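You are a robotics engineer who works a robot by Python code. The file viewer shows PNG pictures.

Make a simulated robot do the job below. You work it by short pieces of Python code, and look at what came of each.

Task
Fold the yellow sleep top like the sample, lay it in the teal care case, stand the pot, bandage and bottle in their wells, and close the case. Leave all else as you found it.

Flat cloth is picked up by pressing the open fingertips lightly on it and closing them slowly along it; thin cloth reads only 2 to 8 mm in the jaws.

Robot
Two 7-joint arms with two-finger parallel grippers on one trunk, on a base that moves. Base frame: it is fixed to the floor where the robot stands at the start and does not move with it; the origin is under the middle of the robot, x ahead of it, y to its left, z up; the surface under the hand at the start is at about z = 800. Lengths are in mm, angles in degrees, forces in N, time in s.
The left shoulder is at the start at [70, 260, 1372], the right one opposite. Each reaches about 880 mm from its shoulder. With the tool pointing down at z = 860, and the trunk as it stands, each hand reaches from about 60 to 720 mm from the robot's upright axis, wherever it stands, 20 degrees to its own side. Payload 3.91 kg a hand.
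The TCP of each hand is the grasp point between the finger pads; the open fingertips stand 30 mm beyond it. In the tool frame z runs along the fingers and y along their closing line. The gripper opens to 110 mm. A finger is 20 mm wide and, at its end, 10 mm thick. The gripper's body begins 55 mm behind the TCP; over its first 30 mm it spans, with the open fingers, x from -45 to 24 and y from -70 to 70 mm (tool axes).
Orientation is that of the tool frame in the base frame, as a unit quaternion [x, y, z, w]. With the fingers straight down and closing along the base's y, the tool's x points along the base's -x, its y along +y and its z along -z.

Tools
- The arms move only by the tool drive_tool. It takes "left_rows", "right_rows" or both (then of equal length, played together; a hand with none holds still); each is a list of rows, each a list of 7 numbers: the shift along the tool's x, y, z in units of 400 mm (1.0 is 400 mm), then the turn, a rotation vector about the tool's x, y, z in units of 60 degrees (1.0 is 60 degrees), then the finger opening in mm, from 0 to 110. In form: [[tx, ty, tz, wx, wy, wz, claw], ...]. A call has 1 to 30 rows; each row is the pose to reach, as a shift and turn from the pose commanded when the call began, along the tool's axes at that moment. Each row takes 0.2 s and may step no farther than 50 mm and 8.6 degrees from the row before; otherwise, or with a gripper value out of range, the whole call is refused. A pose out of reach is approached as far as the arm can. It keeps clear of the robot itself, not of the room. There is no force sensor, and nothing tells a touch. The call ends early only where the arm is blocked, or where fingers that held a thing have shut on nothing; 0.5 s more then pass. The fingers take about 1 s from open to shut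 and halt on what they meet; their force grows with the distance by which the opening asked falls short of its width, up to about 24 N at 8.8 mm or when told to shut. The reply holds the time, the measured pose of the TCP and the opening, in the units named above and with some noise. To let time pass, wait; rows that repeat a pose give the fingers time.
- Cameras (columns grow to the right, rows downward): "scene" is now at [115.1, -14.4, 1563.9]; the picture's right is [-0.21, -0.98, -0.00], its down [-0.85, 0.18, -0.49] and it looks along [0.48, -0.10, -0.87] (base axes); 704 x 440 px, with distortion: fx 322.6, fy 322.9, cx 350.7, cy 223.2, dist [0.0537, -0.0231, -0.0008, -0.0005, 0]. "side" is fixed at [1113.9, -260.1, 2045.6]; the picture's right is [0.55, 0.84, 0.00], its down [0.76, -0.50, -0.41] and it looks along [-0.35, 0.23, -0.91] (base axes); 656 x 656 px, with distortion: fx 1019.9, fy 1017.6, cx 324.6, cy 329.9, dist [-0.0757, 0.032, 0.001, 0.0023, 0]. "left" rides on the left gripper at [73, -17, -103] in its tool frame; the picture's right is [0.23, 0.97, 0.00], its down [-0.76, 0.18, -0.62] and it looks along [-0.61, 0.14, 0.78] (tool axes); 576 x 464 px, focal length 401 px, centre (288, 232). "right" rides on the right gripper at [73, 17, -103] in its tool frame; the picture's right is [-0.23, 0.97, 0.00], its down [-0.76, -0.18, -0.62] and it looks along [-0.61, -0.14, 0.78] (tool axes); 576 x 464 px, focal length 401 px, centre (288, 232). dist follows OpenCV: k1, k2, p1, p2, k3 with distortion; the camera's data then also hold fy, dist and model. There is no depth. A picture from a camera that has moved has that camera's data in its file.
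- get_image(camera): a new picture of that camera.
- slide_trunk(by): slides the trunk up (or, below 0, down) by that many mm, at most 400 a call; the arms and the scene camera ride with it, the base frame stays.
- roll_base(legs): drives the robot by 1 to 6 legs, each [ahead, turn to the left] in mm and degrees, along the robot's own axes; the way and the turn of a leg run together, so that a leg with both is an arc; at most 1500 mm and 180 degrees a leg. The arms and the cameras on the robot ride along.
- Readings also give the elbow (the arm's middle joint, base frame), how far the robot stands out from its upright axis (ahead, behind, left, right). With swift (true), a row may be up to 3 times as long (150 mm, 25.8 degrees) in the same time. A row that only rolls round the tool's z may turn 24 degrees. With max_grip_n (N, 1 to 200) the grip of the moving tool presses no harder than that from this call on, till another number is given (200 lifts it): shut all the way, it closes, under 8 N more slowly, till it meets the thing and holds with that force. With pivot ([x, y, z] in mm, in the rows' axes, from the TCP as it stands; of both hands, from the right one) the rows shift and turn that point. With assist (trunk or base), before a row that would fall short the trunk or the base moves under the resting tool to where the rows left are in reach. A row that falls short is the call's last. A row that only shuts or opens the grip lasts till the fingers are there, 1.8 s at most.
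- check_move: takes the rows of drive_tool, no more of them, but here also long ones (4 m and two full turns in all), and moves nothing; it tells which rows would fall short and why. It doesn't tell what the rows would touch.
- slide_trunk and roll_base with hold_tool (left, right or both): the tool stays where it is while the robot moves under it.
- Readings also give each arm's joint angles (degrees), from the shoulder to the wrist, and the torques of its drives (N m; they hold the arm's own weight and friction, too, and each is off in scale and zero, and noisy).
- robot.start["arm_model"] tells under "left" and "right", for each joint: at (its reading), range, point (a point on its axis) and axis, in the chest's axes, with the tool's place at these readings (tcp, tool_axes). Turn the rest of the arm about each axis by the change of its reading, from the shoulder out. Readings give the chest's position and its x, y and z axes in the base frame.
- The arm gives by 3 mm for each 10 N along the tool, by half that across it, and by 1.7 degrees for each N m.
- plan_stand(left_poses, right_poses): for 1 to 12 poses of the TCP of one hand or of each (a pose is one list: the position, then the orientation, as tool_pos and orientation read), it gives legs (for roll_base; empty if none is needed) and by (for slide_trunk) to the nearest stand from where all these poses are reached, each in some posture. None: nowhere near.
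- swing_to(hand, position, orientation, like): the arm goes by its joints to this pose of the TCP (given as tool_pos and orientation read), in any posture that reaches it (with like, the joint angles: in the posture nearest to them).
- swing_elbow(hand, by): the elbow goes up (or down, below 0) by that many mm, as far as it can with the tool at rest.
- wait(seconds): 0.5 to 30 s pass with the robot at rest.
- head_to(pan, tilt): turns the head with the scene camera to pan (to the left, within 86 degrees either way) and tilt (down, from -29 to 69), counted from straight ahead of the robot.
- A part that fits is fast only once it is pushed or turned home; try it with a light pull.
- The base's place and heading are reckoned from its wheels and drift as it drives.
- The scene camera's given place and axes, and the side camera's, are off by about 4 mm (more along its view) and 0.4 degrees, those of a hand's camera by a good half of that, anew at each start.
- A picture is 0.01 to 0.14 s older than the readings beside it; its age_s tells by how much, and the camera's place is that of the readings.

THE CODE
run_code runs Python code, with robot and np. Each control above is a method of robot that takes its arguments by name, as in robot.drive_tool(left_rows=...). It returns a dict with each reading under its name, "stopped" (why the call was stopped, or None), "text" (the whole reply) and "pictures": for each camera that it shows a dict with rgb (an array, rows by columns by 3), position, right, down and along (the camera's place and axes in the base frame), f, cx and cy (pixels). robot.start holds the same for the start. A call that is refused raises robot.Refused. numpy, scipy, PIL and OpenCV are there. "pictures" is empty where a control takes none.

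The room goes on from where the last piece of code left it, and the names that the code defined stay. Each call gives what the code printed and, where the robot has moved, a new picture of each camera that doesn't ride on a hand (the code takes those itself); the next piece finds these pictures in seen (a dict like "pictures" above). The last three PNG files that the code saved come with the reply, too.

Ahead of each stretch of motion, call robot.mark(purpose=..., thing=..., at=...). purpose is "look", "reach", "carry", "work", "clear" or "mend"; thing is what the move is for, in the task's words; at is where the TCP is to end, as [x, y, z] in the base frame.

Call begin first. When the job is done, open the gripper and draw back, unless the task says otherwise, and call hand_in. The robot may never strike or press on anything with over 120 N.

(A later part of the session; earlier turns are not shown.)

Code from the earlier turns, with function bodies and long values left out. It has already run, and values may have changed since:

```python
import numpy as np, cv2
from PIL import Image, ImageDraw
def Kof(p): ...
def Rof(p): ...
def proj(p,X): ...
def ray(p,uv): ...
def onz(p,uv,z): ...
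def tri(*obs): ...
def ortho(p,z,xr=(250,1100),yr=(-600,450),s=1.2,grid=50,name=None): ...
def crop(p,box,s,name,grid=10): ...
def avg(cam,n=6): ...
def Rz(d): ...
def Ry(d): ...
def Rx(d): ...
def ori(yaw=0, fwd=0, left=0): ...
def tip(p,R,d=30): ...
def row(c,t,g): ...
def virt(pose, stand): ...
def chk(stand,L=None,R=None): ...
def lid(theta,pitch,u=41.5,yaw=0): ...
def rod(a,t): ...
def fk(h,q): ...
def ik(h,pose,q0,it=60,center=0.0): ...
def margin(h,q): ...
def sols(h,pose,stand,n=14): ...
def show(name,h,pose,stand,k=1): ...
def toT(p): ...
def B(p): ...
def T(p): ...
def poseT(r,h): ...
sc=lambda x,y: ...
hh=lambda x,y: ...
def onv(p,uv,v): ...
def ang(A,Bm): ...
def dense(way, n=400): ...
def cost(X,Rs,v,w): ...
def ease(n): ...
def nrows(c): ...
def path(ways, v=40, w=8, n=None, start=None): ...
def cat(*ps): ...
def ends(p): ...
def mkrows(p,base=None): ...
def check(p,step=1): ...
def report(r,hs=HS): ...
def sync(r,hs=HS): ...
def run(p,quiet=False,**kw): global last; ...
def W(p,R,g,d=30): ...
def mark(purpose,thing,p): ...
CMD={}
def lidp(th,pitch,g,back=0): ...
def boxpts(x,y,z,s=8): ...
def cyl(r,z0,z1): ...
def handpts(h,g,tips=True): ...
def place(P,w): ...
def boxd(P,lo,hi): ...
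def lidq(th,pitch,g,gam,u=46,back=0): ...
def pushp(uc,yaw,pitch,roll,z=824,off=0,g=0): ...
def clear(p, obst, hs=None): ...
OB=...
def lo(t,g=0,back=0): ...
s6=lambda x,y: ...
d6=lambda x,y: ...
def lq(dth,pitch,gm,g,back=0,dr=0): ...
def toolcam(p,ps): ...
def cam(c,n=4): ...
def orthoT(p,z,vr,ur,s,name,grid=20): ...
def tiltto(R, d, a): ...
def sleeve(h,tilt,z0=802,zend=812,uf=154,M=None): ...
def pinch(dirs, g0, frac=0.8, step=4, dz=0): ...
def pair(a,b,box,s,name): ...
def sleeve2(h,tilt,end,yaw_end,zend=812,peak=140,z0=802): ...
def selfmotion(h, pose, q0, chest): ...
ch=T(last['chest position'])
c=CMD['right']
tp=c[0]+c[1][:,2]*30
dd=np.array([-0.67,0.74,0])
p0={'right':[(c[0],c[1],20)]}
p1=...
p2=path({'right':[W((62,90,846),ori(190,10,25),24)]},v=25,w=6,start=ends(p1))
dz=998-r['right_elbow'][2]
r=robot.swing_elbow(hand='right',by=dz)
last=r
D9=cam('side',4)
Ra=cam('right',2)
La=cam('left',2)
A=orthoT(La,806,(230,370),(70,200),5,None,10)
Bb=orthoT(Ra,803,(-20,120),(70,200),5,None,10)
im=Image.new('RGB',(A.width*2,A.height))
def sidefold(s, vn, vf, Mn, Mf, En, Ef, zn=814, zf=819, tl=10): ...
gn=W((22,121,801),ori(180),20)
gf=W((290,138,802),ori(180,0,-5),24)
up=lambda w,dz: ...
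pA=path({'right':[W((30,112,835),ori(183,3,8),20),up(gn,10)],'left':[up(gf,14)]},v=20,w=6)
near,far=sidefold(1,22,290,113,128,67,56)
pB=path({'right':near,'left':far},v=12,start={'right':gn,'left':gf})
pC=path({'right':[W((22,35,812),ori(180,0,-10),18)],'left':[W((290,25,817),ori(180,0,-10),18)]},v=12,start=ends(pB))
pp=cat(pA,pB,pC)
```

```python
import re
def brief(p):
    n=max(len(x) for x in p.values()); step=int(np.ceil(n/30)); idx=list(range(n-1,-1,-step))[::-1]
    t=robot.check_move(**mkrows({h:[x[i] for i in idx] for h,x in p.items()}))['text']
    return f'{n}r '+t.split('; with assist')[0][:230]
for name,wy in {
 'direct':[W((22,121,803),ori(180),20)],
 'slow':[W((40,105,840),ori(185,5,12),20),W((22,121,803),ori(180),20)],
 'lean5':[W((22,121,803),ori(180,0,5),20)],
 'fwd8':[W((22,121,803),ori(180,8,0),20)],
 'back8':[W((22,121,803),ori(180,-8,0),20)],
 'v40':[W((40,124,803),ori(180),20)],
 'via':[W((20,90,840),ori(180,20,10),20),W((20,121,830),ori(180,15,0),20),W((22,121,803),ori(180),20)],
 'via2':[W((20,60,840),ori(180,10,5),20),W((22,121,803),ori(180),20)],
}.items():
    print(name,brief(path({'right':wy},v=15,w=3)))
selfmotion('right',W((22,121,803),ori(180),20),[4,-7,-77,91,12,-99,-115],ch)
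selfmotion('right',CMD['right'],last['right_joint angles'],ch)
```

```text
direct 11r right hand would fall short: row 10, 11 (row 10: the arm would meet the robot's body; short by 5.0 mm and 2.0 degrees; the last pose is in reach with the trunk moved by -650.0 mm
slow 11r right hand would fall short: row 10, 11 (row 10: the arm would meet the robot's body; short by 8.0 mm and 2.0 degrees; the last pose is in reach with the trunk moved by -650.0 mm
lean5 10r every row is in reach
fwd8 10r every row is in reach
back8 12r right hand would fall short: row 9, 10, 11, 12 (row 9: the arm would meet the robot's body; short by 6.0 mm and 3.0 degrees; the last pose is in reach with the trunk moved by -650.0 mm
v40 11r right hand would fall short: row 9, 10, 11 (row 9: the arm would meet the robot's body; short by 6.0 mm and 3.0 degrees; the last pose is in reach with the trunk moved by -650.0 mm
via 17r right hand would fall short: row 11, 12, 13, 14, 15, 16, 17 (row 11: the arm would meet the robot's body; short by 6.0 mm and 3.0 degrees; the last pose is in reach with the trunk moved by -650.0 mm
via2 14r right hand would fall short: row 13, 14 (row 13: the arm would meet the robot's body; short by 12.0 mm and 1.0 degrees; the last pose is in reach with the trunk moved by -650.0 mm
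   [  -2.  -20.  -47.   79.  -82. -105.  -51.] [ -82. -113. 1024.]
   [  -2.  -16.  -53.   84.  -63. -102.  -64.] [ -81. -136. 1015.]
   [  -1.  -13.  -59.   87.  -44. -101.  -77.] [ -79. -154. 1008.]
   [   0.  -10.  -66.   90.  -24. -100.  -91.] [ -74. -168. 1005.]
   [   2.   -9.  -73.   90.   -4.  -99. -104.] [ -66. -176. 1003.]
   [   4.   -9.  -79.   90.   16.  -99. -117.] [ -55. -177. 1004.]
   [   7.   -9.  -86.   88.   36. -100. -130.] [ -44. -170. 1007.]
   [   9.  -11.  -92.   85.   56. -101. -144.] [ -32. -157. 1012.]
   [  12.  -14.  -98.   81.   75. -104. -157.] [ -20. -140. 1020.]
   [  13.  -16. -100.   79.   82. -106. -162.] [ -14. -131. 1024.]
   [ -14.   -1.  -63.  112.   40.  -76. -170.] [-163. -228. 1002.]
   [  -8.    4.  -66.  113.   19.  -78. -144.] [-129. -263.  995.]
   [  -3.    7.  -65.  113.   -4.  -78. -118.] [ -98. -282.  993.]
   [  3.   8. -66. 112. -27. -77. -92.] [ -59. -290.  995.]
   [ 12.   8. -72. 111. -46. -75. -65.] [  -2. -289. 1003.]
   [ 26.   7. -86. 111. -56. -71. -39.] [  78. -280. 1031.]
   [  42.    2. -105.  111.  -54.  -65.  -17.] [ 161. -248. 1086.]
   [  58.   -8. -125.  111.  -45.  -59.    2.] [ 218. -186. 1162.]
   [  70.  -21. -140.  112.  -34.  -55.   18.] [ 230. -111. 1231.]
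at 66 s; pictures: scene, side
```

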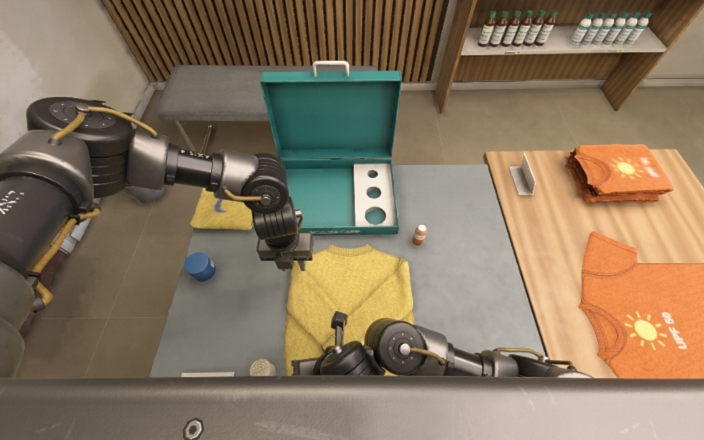

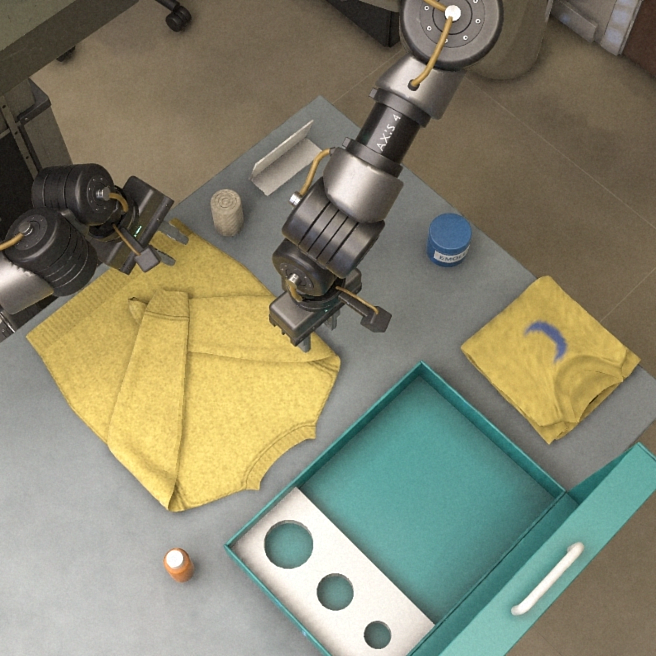

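```python
def sidefold(s,vn,vf,Mn,Mf,En,Ef,zn=814,zf=819,tl=10,nl=2,nf=4):
    near=[];far=[]
    for (fn,hn),(ff,hf),t,dv in zip(((.2,813),(.5,828),(.88,841),(1.02,830),(1,zn)),((.15,818),(.43,840),(.77,857),(.97,842),(1,zf)),(0.1,.35,.7,1,1),(1,2,2,2,1.5)):
        near.append(W((vn-dv,s*(Mn+(En-Mn)*fn),hn),ori(180,nf*(1-t),s*(nl*(1-t)+tl*t)),0))
        far.append(W((vf+dv,s*(Mf+(Ef-Mf)*ff),hf),ori(180,0,s*(-5*(1-t)+tl*t)),0))
    return near,far
for nf,nl in ((3,1.5),(4,2),(5,2),(5,3),(7,1),(8,0)):
    gn=W((21,121,801.5),ori(180,nf,nl),20); gf=W((287,138,802.5),ori(180,0,-5),24)
    pA=path({'right':[W((24,118,815),ori(180,nf+1,nl+3),20),gn],'left':[gf]},v=18,w=6)
    near,far=sidefold(1,21,287,113,128,67,56,nl=nl,nf=nf)
    pB=path({'right':near,'left':far},v=12,start={'right':gn,'left':gf})
    pC=path({'right':[W((22,35,812),ori(180,0,-10),18)],'left':[W((290,25,817),ori(180,0,-10),18)]},v=12,start=ends(pB))
    print(nf,nl,brief(cat(pA,pB,pC)))
```

```text
3 1.5 22r every row is in reach
4 2 22r every row is in reach
5 2 22r every row is in reach
5 3 22r every row is in reach
7 1 22r every row is in reach
8 0 22r every row is in reach
at 66 s; pictures: scene, side
```

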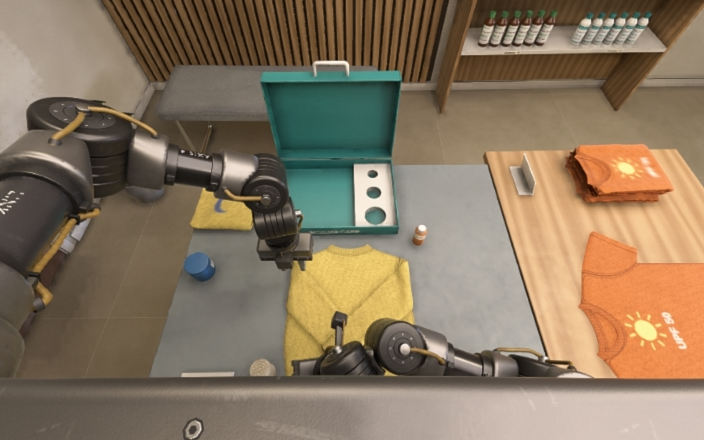

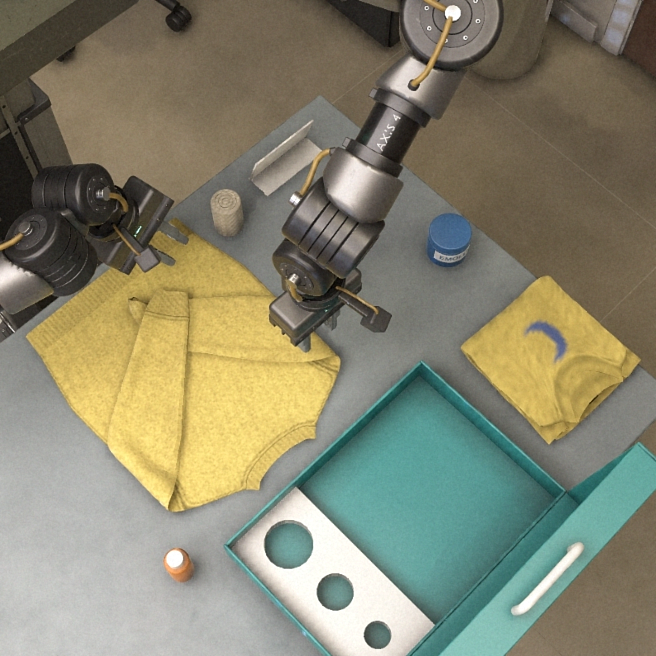

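```python
nf,nl=4,1.3
gn=W((21,119.5,801.4),ori(180,nf,nl),22); gf=W((287,139,802.3),ori(180,0,-5),25)
pA=path({'right':[W((26,116,822),ori(180,nf+2,nl+4),22),up(gn,8)],'left':[up(gf,14)]},v=18,w=6)
pA=cat(pA,path({'right':[gn],'left':[gf]},v=6,start=ends(pA)))
t=check(pA)
assert 'every' in t
mark('reach','left side of the yellow sleep top',gn[0])
r=run(pA)
La=cam('left',2);Ra=cam('right',2);pair(La,Ra,(140,20,440,300),2.4,'a.png')
```

```text
9 rows, step 1 : every row is in reach
right: tcp [ 18.6 119.3 832.8] tip [ 20.6 119.9 802.9] err [-0.3  0.5  1.5] ang 0.3 gap 22.1 q [  4.  -7. -76.  92. -11. -98. -94.] el [ -57. -187. 1001.] tq [3.82, -9.01, -0.09, 6.03, 0.03, 0.1, -0.16]
left: tcp [286.9 141.2 832.9] tip [286.9 138.6 803. ] err [-0.1 -0.4  0.7] ang 0.2 gap 24.2 q [  69.   20. -117.   89.  -51.  -17.  -23.] el [ 252.  356. 1230.] tq [16.72, 0.42, 4.34, 0.9, 0.16, 0.03, 0.14]
t 69.5 stopped None chest [-158.8   -2.5 1371.7]
at 70 s; pictures: scene, side, a.png
```

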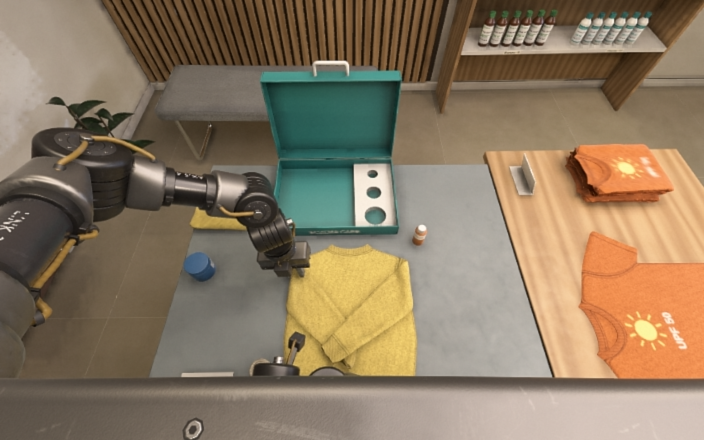

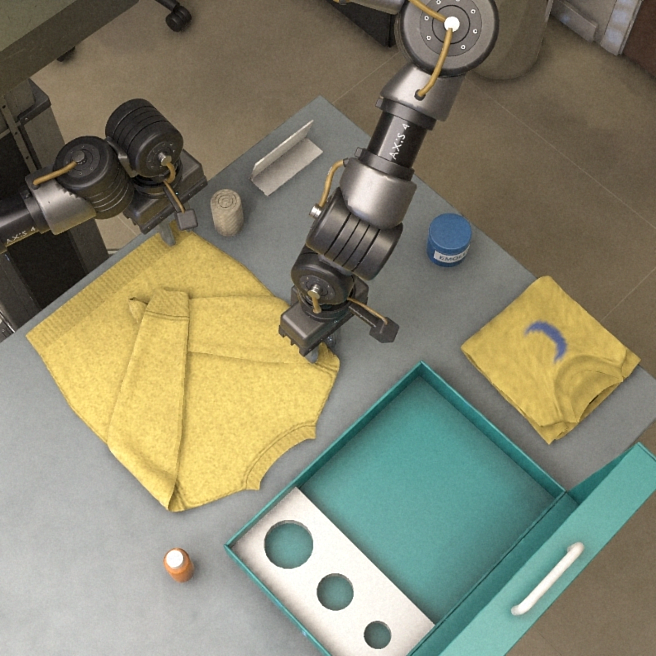

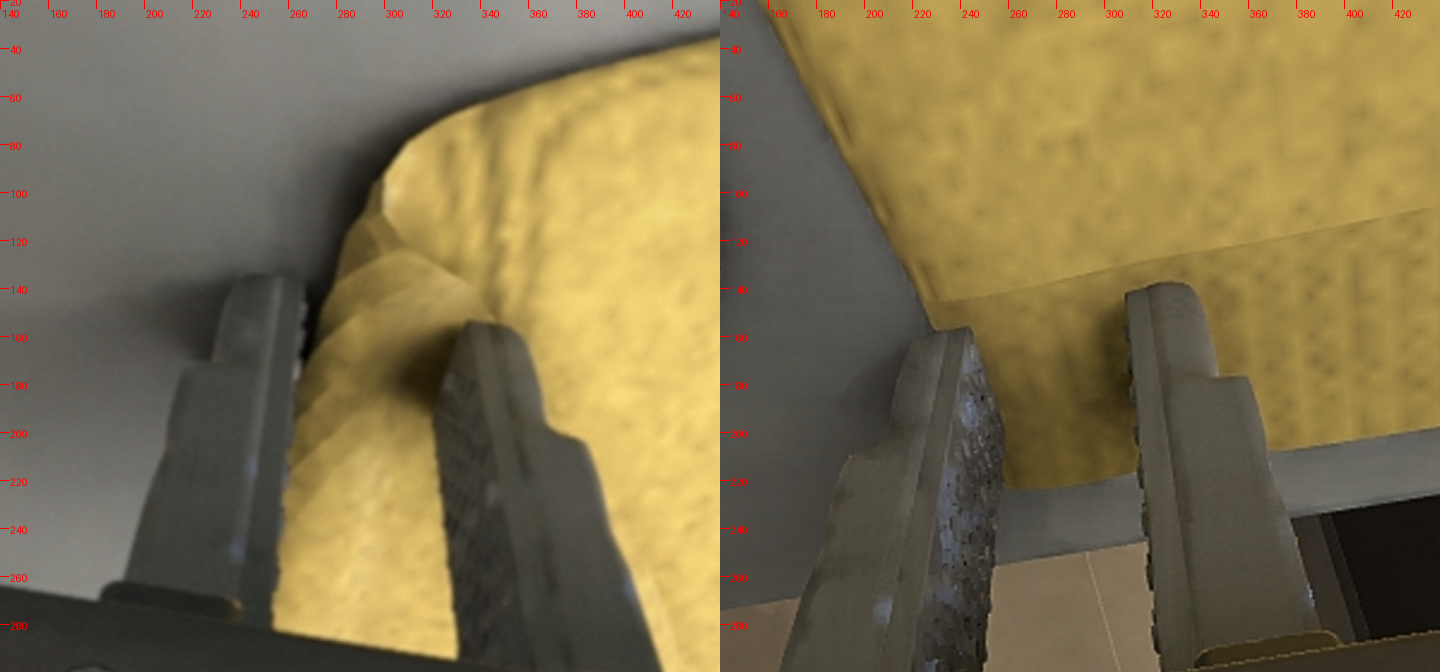

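```python
def pinch(dirs,frac=0.9,n=5,gend=None,dz=None):
    out={}
    for h,d in dirs.items():
        c=CMD[h]; g0=c[2]; d=np.array([d[0],d[1],0.]); d/=max(np.linalg.norm(d),1e-9); ge=(gend or {}).get(h,4); z=(dz or {}).get(h,0)
        gs=list(np.linspace(g0,0,n+1)[1:])
        out[h]=[(c[0]+d*frac*(g0-max(g,ge))/2+[0,0,z*(g0-g)/g0],c[1],g) for g in gs]
    return out
mark('work','left side of the yellow sleep top (fold it in)',[21,67,844])
r=run(pinch({'left':(0,-1),'right':(0,-1)},gend={'left':7}))
tn=CMD['right'][0]+CMD['right'][1][:,2]*30; tf=CMD['left'][0]+CMD['left'][1][:,2]*30; print(tn,tf)
near,far=sidefold(1,21,287,tn[1],tf[1],67,56,nl=nl,nf=nf)
r=run(path({'right':near[:2],'left':far[:2]},v=12))
La=cam('left',2);Ra=cam('right',2);pair(La,Ra,(100,0,480,300),1.9,'a.png')
D9=cam('side',4);orthoT(D9,806,(-40,420),(-300,300),2,'c.png',50)
```

```text
left: tcp [287.2 133.5 833.6] tip [287.1 130.8 803.7] err [ 0.2 -0.   1.4] ang 0.2 gap 3.9 q [  69.   19. -117.   89.  -51.  -17.  -22.] el [ 253.  350. 1229.] tq [16.54, 0.24, 4.68, 0.93, 0.16, -0.08, 0.12]
right: tcp [ 18.1 111.2 832.9] tip [ 20.1 111.9 803. ] err [-0.8  0.5  1.6] ang 0.2 gap 0.0 q [  3.  -6. -75.  94. -11. -98. -94.] el [ -60. -196.  999.] tq [3.97, -9.14, -0.65, 6.4, 0.04, 0.0, -0.14]
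t 71.3 stopped None chest [-158.7   -2.5 1371.6]
[ 21.  111.4 801.4] [287.  130.9 802.3]
right: tcp [ 16.8  87.  858.4] tip [ 18.2  89.2 828.5] err [-0.9  0.1  0.5] ang 0.2 gap 0.0 q [  -0.   -2.  -70.  104.  -12. -101.  -98.] el [ -82. -218.  995.] tq [3.87, -8.54, -1.18, 7.25, 0.0, 0.04, -0.08]
left: tcp [288.8  98.5 870.1] tip [288.9  98.7 840.1] err [-0.2 -0.1  0.1] ang 0.3 gap 3.6 q [  74.   11. -116.   90.  -61.  -16.  -11.] el [ 272.  299. 1253.] tq [18.39, -1.33, 5.68, 0.35, -0.12, -0.04, 0.18]
t 72.8 stopped None chest [-158.5   -2.4 1371.4]
at 73 s; pictures: scene, side, a.png, c.png
```

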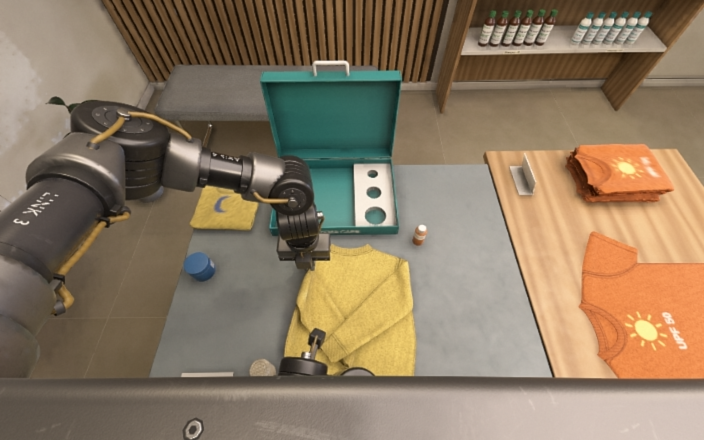

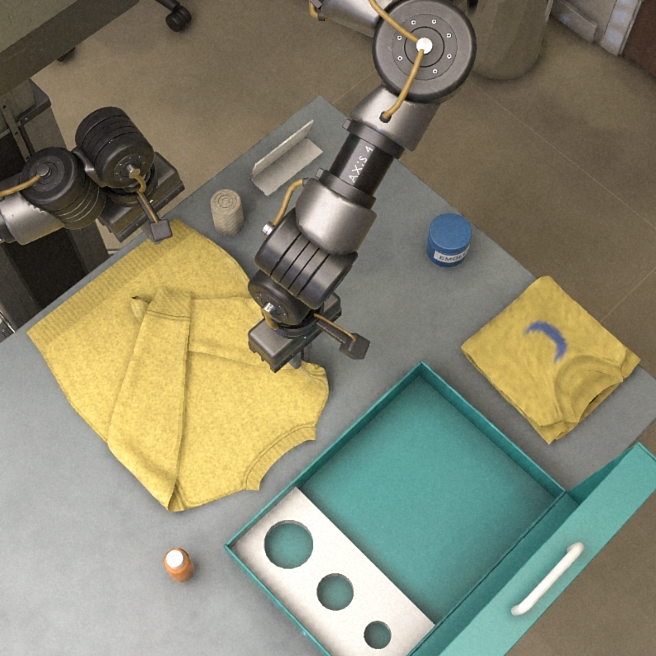

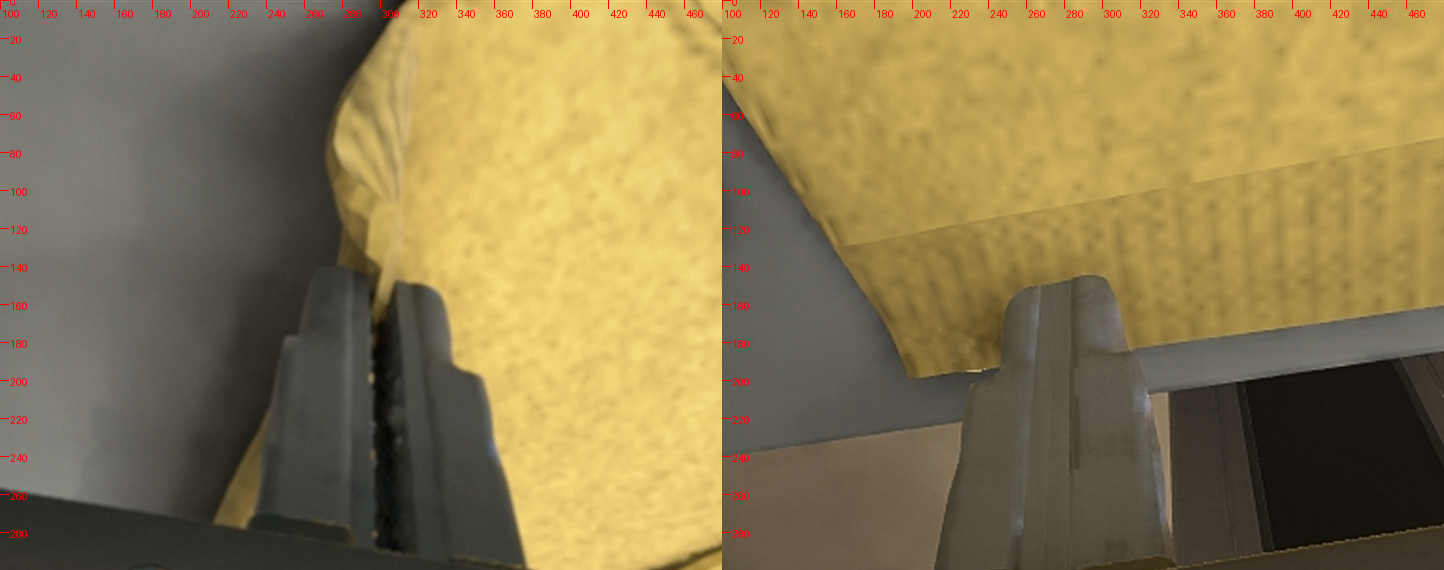

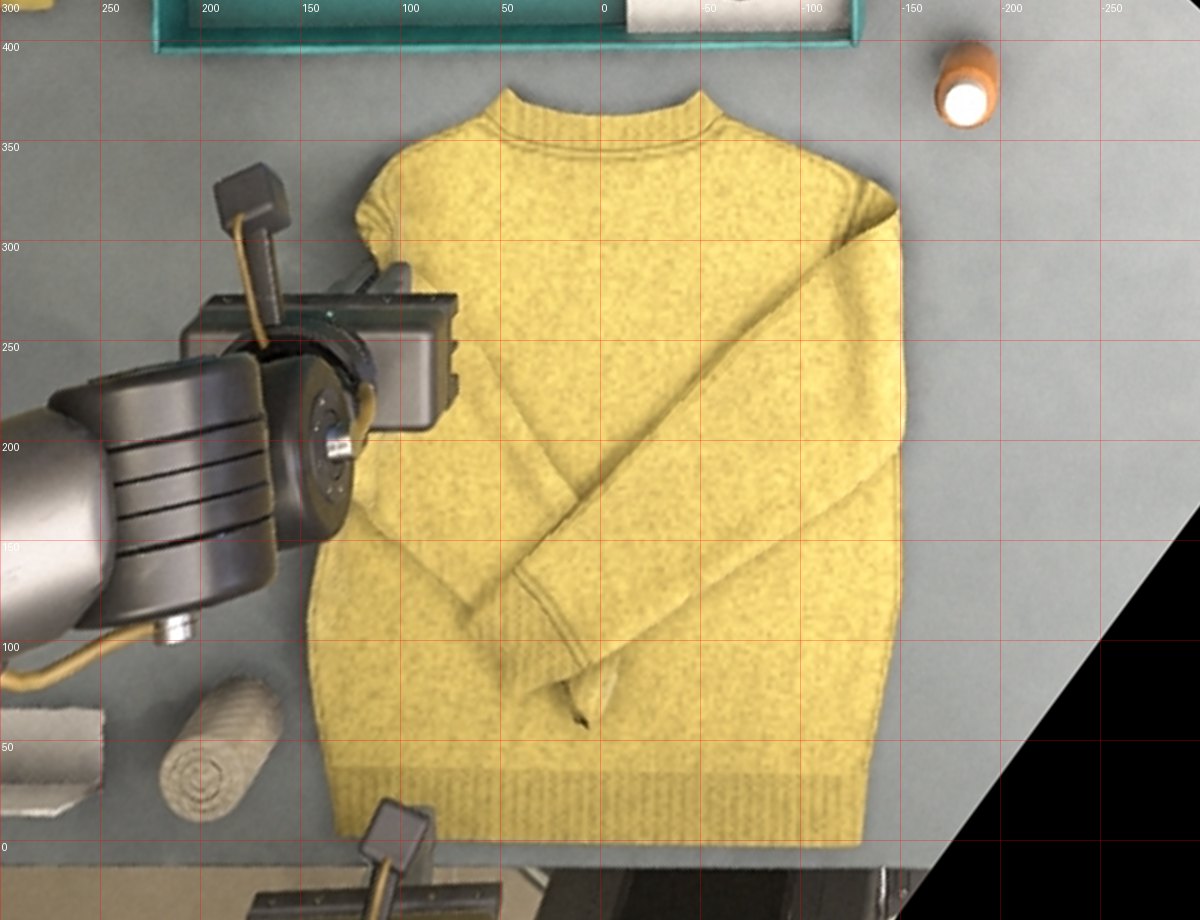

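```python
orthoT(Ra,802.5,(-20,100),(60,180),6,'a.png',10)
for uc_,nf,nl in ((116,0,-1),(116,3,-1),(116,5,-1),(114,0,-1),(114,3,-1),(112,0,-1),(116,7,-1)):
    gn=W((21,uc_,801),ori(180,nf,nl),27)
    print(uc_,nf,nl,brief(path({'right':[W((21,uc_-4,814),ori(180,nf,nl+2),27),gn]},v=10)))
```

```text
116 0 -1 6r right hand would fall short: row 4, 5, 6 (row 4: the arm would meet the robot's body; short by 7.0 mm and 1.0 degrees; the last pose is in reach with the trunk moved by -650.0 mm
116 3 -1 6r right hand would fall short: row 5, 6 (row 5: the arm would meet the robot's body; short by 6.0 mm and 1.0 degrees; the last pose is in reach with the trunk moved by -650.0 mm
116 5 -1 6r right hand would fall short: row 6 (row 6: the arm would meet the robot's body; short by 3.0 mm and 0.0 degrees; the last pose is in reach with the trunk moved by -650.0 mm
114 0 -1 6r right hand would fall short: row 4, 5, 6 (row 4: the arm would meet the robot's body; short by 5.0 mm and 1.0 degrees; the last pose is in reach with the trunk moved by -650.0 mm
114 3 -1 6r right hand would fall short: row 5, 6 (row 5: the arm would meet the robot's body; short by 4.0 mm and 0.0 degrees; the last pose is in reach with the trunk moved by -650.0 mm
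112 0 -1 6r right hand would fall short: row 4, 5, 6 (row 4: the arm would meet the robot's body; short by 3.0 mm and 1.0 degrees; the last pose is in reach with the trunk moved by -650.0 mm
116 7 -1 6r every row is in reach
at 73 s; pictures: scene, side, a.png
```

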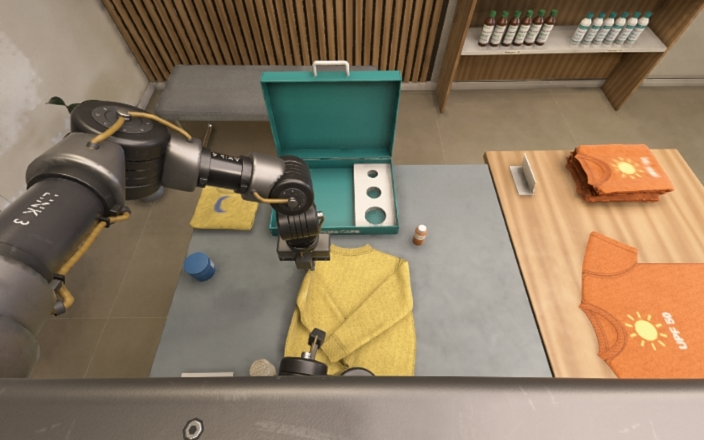

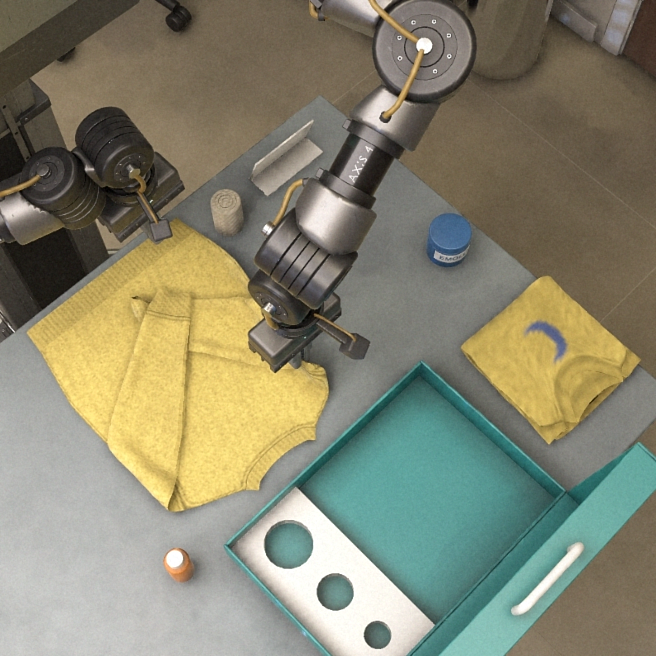

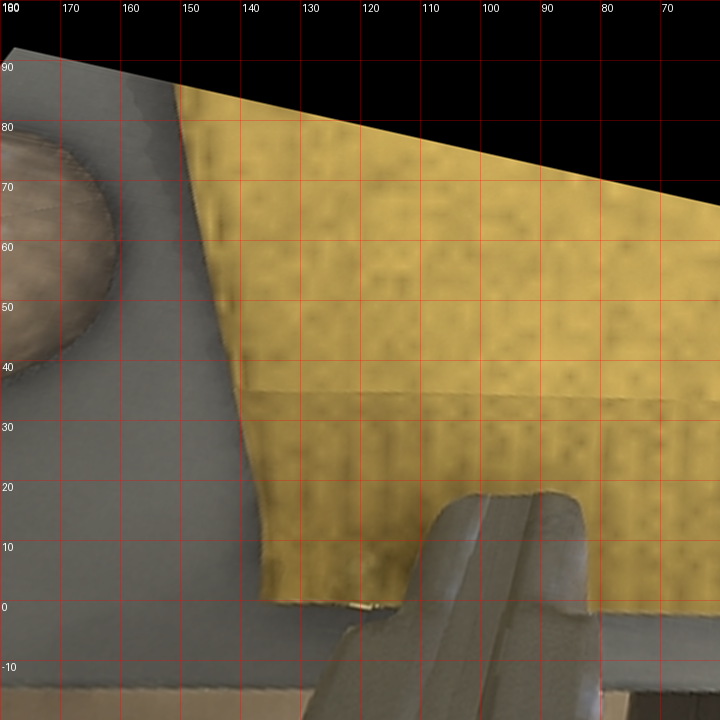

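```python
for nf in (5,5.5,6,6.5,7,8):
    gn=W((22,115.5,801.0+10*np.sin(np.radians(nf))-0.5),ori(180,nf,-0.7),28)
    p=path({'right':[W((22,112,813),ori(180,nf,1),28)]},v=10)
    p=cat(p,path({'right':[gn]},v=5,start=ends(p)))
    t=brief(p)
    if 'every' in t: break
print(nf,t)
assert 'every' in t
mark('mend','left hem corner of the yellow sleep top (pinch again)',gn[0])
r=run(p)
R1=cam('right',2)
r=run(pinch({'right':(0,-1)},n=8,frac=0.85))
R2_=cam('right',2);pair(R1,R2_,(140,20,440,300),2.4,'a.png')
```

```text
5 6r every row is in reach
right: tcp [ 19.3 116.3 832.9] tip [ 21.7 116.  803. ] err [-0.1  0.5  1.6] ang 0.4 gap 28.1 q [  5.  -7. -79.  92.  -4. -99. -97.] el [ -49. -188. 1002.] tq [3.85, -9.59, -0.27, 6.49, 0.05, 0.27, -0.07]
t 74.9 stopped None chest [-158.4   -2.  1371.9]
right: tcp [ 18.8 106.3 832.9] tip [ 21.5 106.1 803. ] err [-0.6  0.6  1.6] ang 0.4 gap 3.9 q [  6.  -5. -80.  94.  -4. -99. -97.] el [ -49. -198. 1000.] tq [4.0, -8.4, -0.17, 6.05, 0.06, -0.11, -0.09]
t 76.9 stopped None chest [-158.4   -2.4 1371.8]
at 77 s; pictures: scene, side, a.png
```

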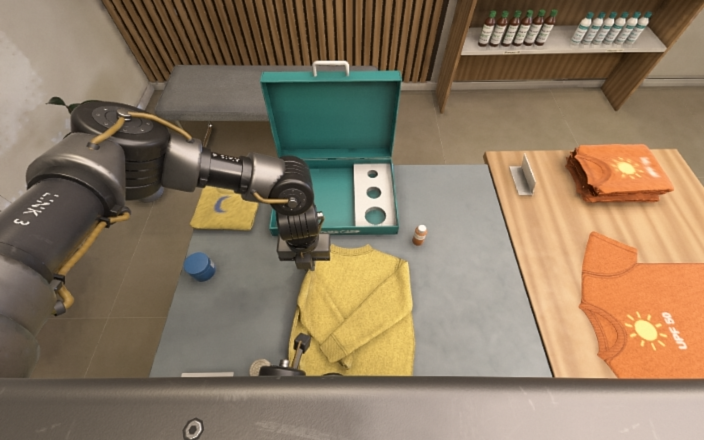

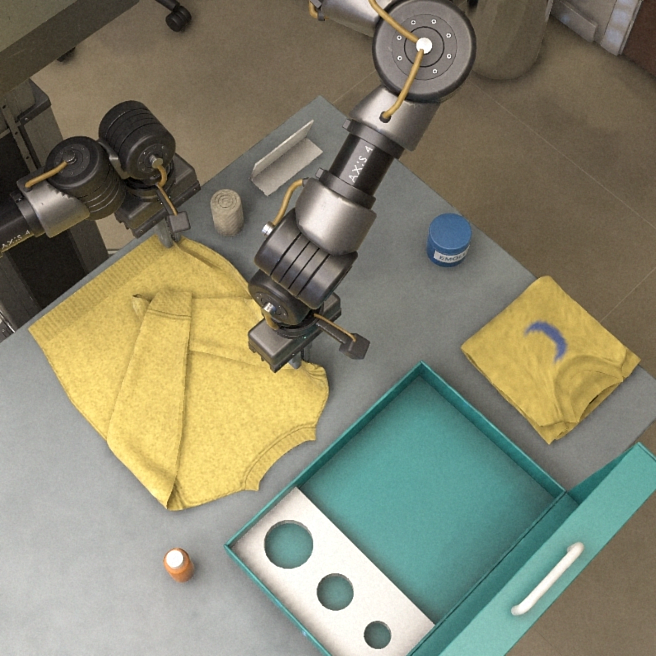

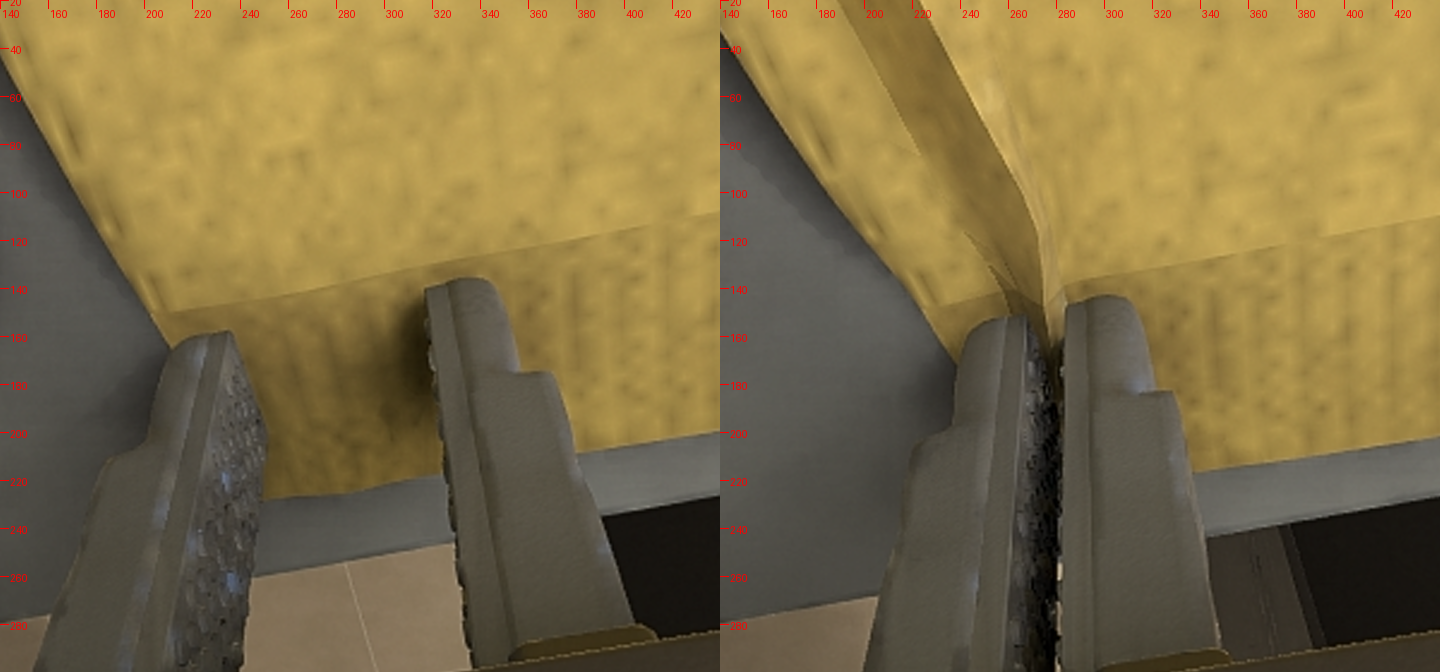

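```python
near=[W((21,99,813),ori(180,4,1),0),W((20,88,826),ori(180,2,4),0),W((19,75,838),ori(180,0,7),0),W((19,72,828),ori(180,0,10),0),W((19.5,74,815),ori(180,0,10),0)]
far=[W((289,86,849),ori(180,0,3),0),W((289,72,857),ori(180,0,6),0),W((289,56,846),ori(180,0,9),0),W((288.5,51,822),ori(180,0,10),0)]
p=path({'right':near,'left':far},v=9); t=check(p); assert 'every' in t
mark('work','left side of the yellow sleep top (fold it in)',near[-1][0])
r=run(p)
La=cam('left',2);Ra=cam('right',2);pair(La,Ra,(60,0,500,300),1.7,'a.png')
D9=cam('side',4);orthoT(D9,808,(-40,420),(-300,300),2,'c.png',50)
S9=cam('scene',6);orthoT(S9,808,(-40,420),(-300,300),2,'b.png',50)
```

```text
11 rows, step 1 : every row is in reach
right: tcp [ 19.5  68.9 844.6] tip [ 19.4  74.1 815.1] err [0.  0.1 0.1] ang 0.2 gap 3.9 q [  -6.    1.  -63.  106.   -6.  -94. -112.] el [-118. -241.  994.] tq [2.85, -7.99, -1.59, 7.8, -0.1, 0.15, -0.08]
left: tcp [288.5  45.5 851.5] tip [288.4  50.7 822. ] err [-0.  -0.3 -0. ] ang 0.3 gap 3.6 q [  71.   -5. -119.   73.  -69.  -12.   -8.] el [ 264.  197. 1237.] tq [17.86, -2.56, 4.63, 0.47, -0.39, -0.06, 0.16]
t 79.6 stopped None chest [-158.3   -2.4 1371.8]
at 80 s; pictures: scene, side, a.png, c.png, b.png
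```

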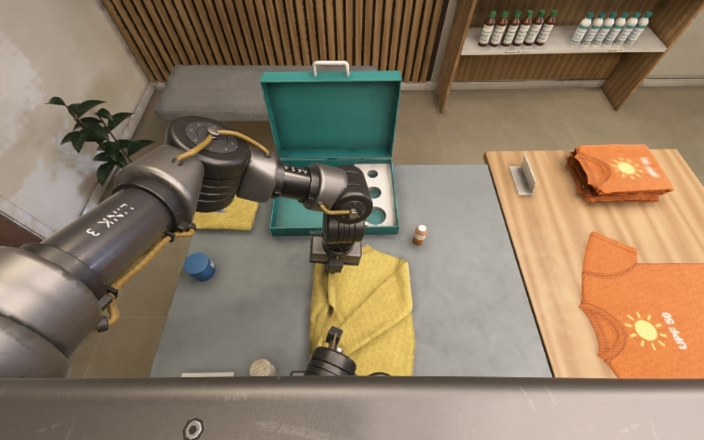

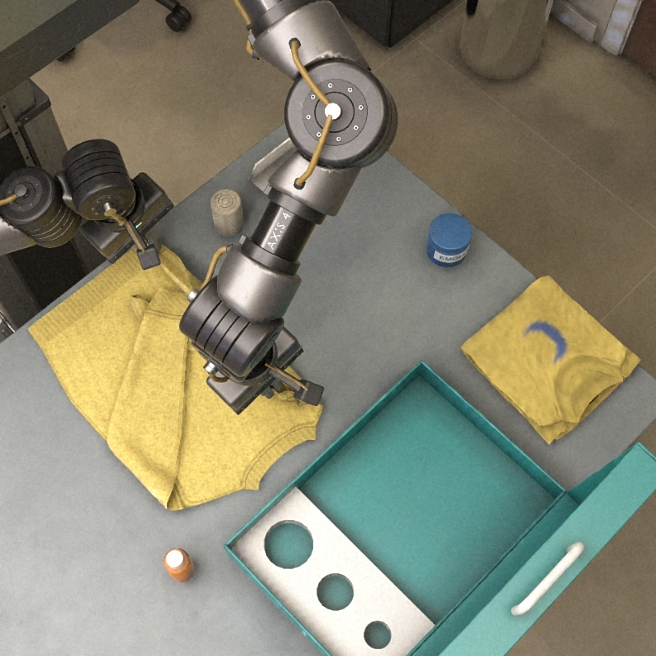

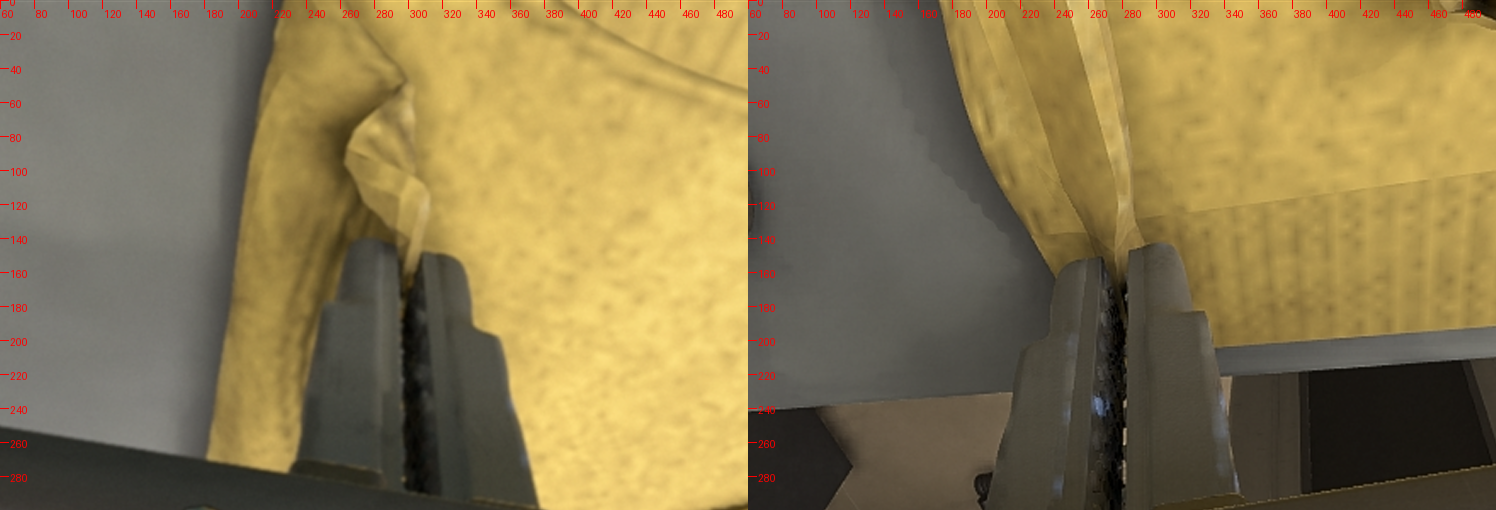

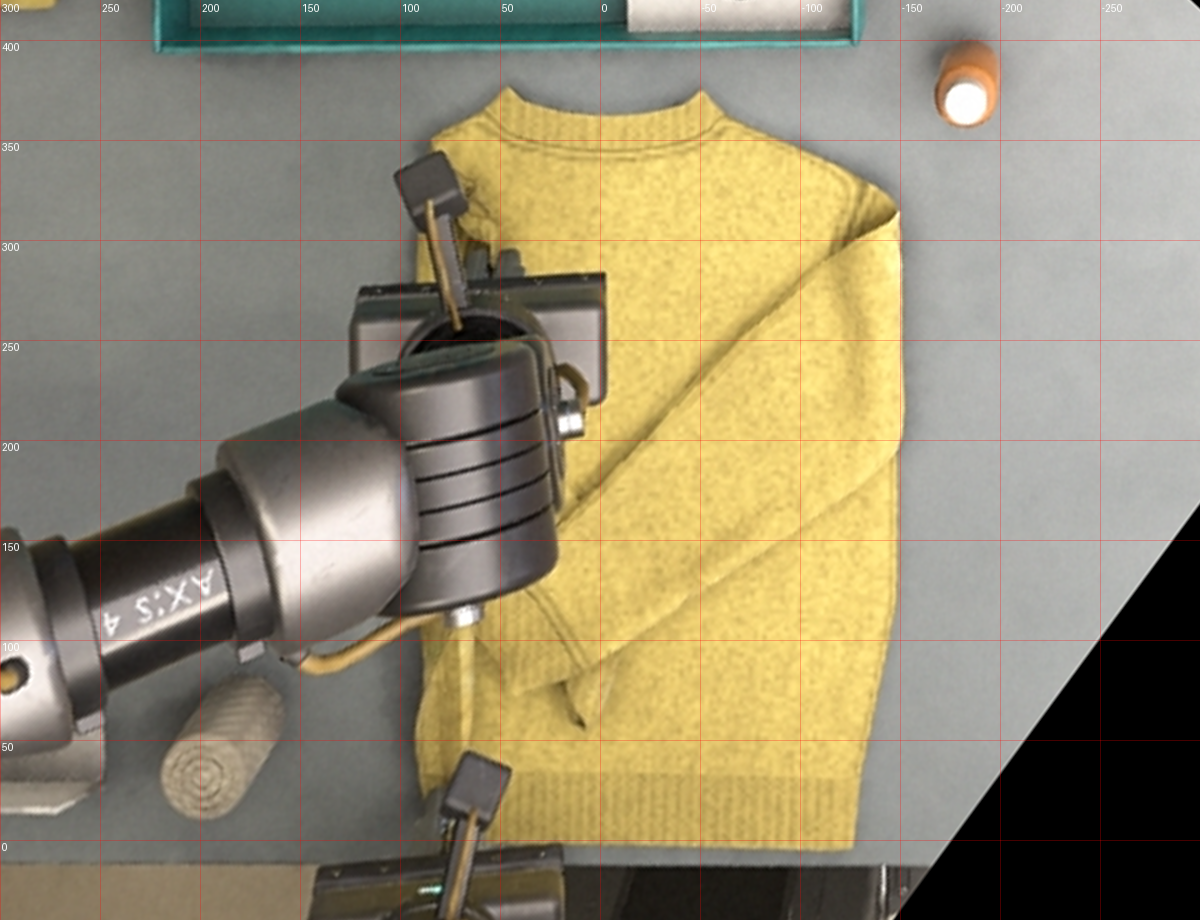

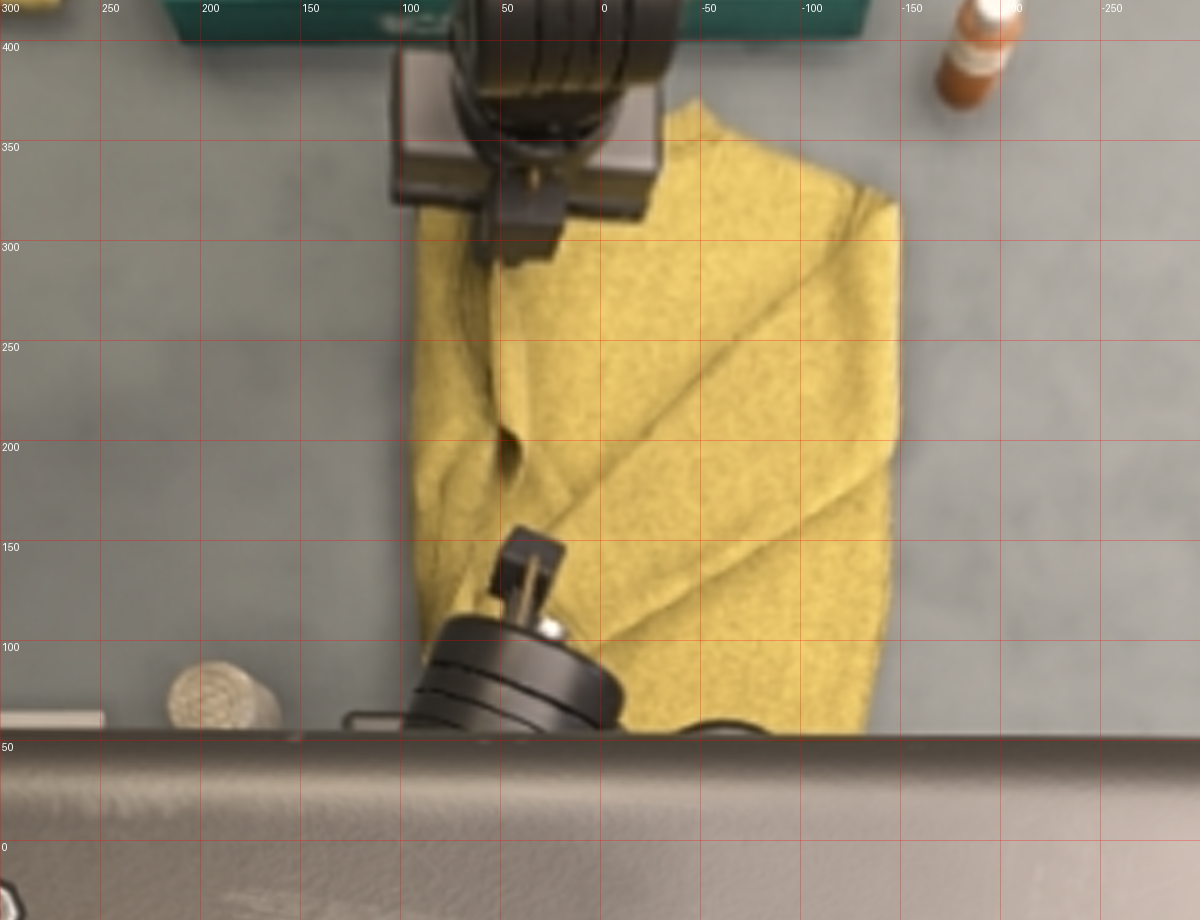

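```python
def Wf(p,R,g,d):
    # pose with the inner face of the trailing fingertip at p; the stroke goes along d
    y=R[:,1]*np.sign(R[:,1]@np.array(d,float))
    return W(np.array(p,float)+y*g/2,R,g)
dI=(0,-1,0)
p0=path({'left':[W((289,41,820),ori(180,0,8),0)],'right':[W((19,73,812),ori(180,0,6),0)]},v=6)
p1=path({'right':[Wf((19,76,810),ori(180,0,0),20,dI)],'left':[Wf((290,44,817),ori(180,0,0),20,dI)]},v=4,w=3,start=ends(p0))
p2=path({'right':[Wf((19,68,808.5),ori(180,0,-8),28,dI),Wf((19,46,807.5),ori(180,0,-12),28,dI)],'left':[Wf((293,36,815.5),ori(180,0,-8),28,dI),Wf((298,20,815),ori(180,0,-12),28,dI)]},v=7,w=4,start=ends(p1))
p3=path({'right':[Wf((21,36,822),ori(180,0,-10),28,dI),W((40,-20,850),ori(180,0,-4),28)],'left':[Wf((298,12,828),ori(180,0,-10),28,dI),W((285,-5,860),ori(180,0,-8),28)]},v=20,start=ends(p2))
pp=cat(p0,p1,p2,p3); t=check(pp); clear(pp,OB); assert 'every' in t
mark('work','left side of the yellow sleep top (stroke the edge flat)',p2['right'][-1][0])
r=run(cat(p0,p1,p2),quiet=True)
mark('clear','left side of the yellow sleep top',p3['right'][-1][0])
r=run(p3)
La=cam('left',2);Ra=cam('right',2);pair(La,Ra,(0,0,576,320),1.3,'a.png')
D9=cam('side',4);orthoT(D9,808,(-40,420),(-300,300),2,'c.png',50)
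S9=cam('scene',6);orthoT(S9,808,(-40,420),(-300,300),2,'b.png',50)
```

```text
17 rows, step 1 : every row is in reach
{'hands': (80.0, 16), 'l-table': (13.1, 11), 'r-table': (5.6, 11), 'r-bandage': (34.5, 7)}
right: tcp [ 39.6 -17.7 879.9] tip [ 39.6 -19.8 850. ] err [-0.4  0.2 -0. ] ang 0.1 gap 28.1 q [  -2.    6.  -64.  116.   -2. -114. -114.] el [ -89. -277.  992.] tq [4.49, -4.66, -0.66, 7.59, -0.05, -0.06, -0.09]
left: tcp [284.9  -0.1 889.6] tip [284.9  -4.4 859.9] err [-0.1  0.7 -0.1] ang 0.4 gap 27.3 q [  73.    4. -111.   86.  -58.  -15.  -10.] el [ 273.  252. 1248.] tq [17.64, -1.87, 6.24, 0.44, 0.24, 0.11, 0.12]
t 83.8 stopped None chest [-158.2   -2.1 1371.7]
at 84 s; pictures: scene, side, a.png, c.png, b.png
```

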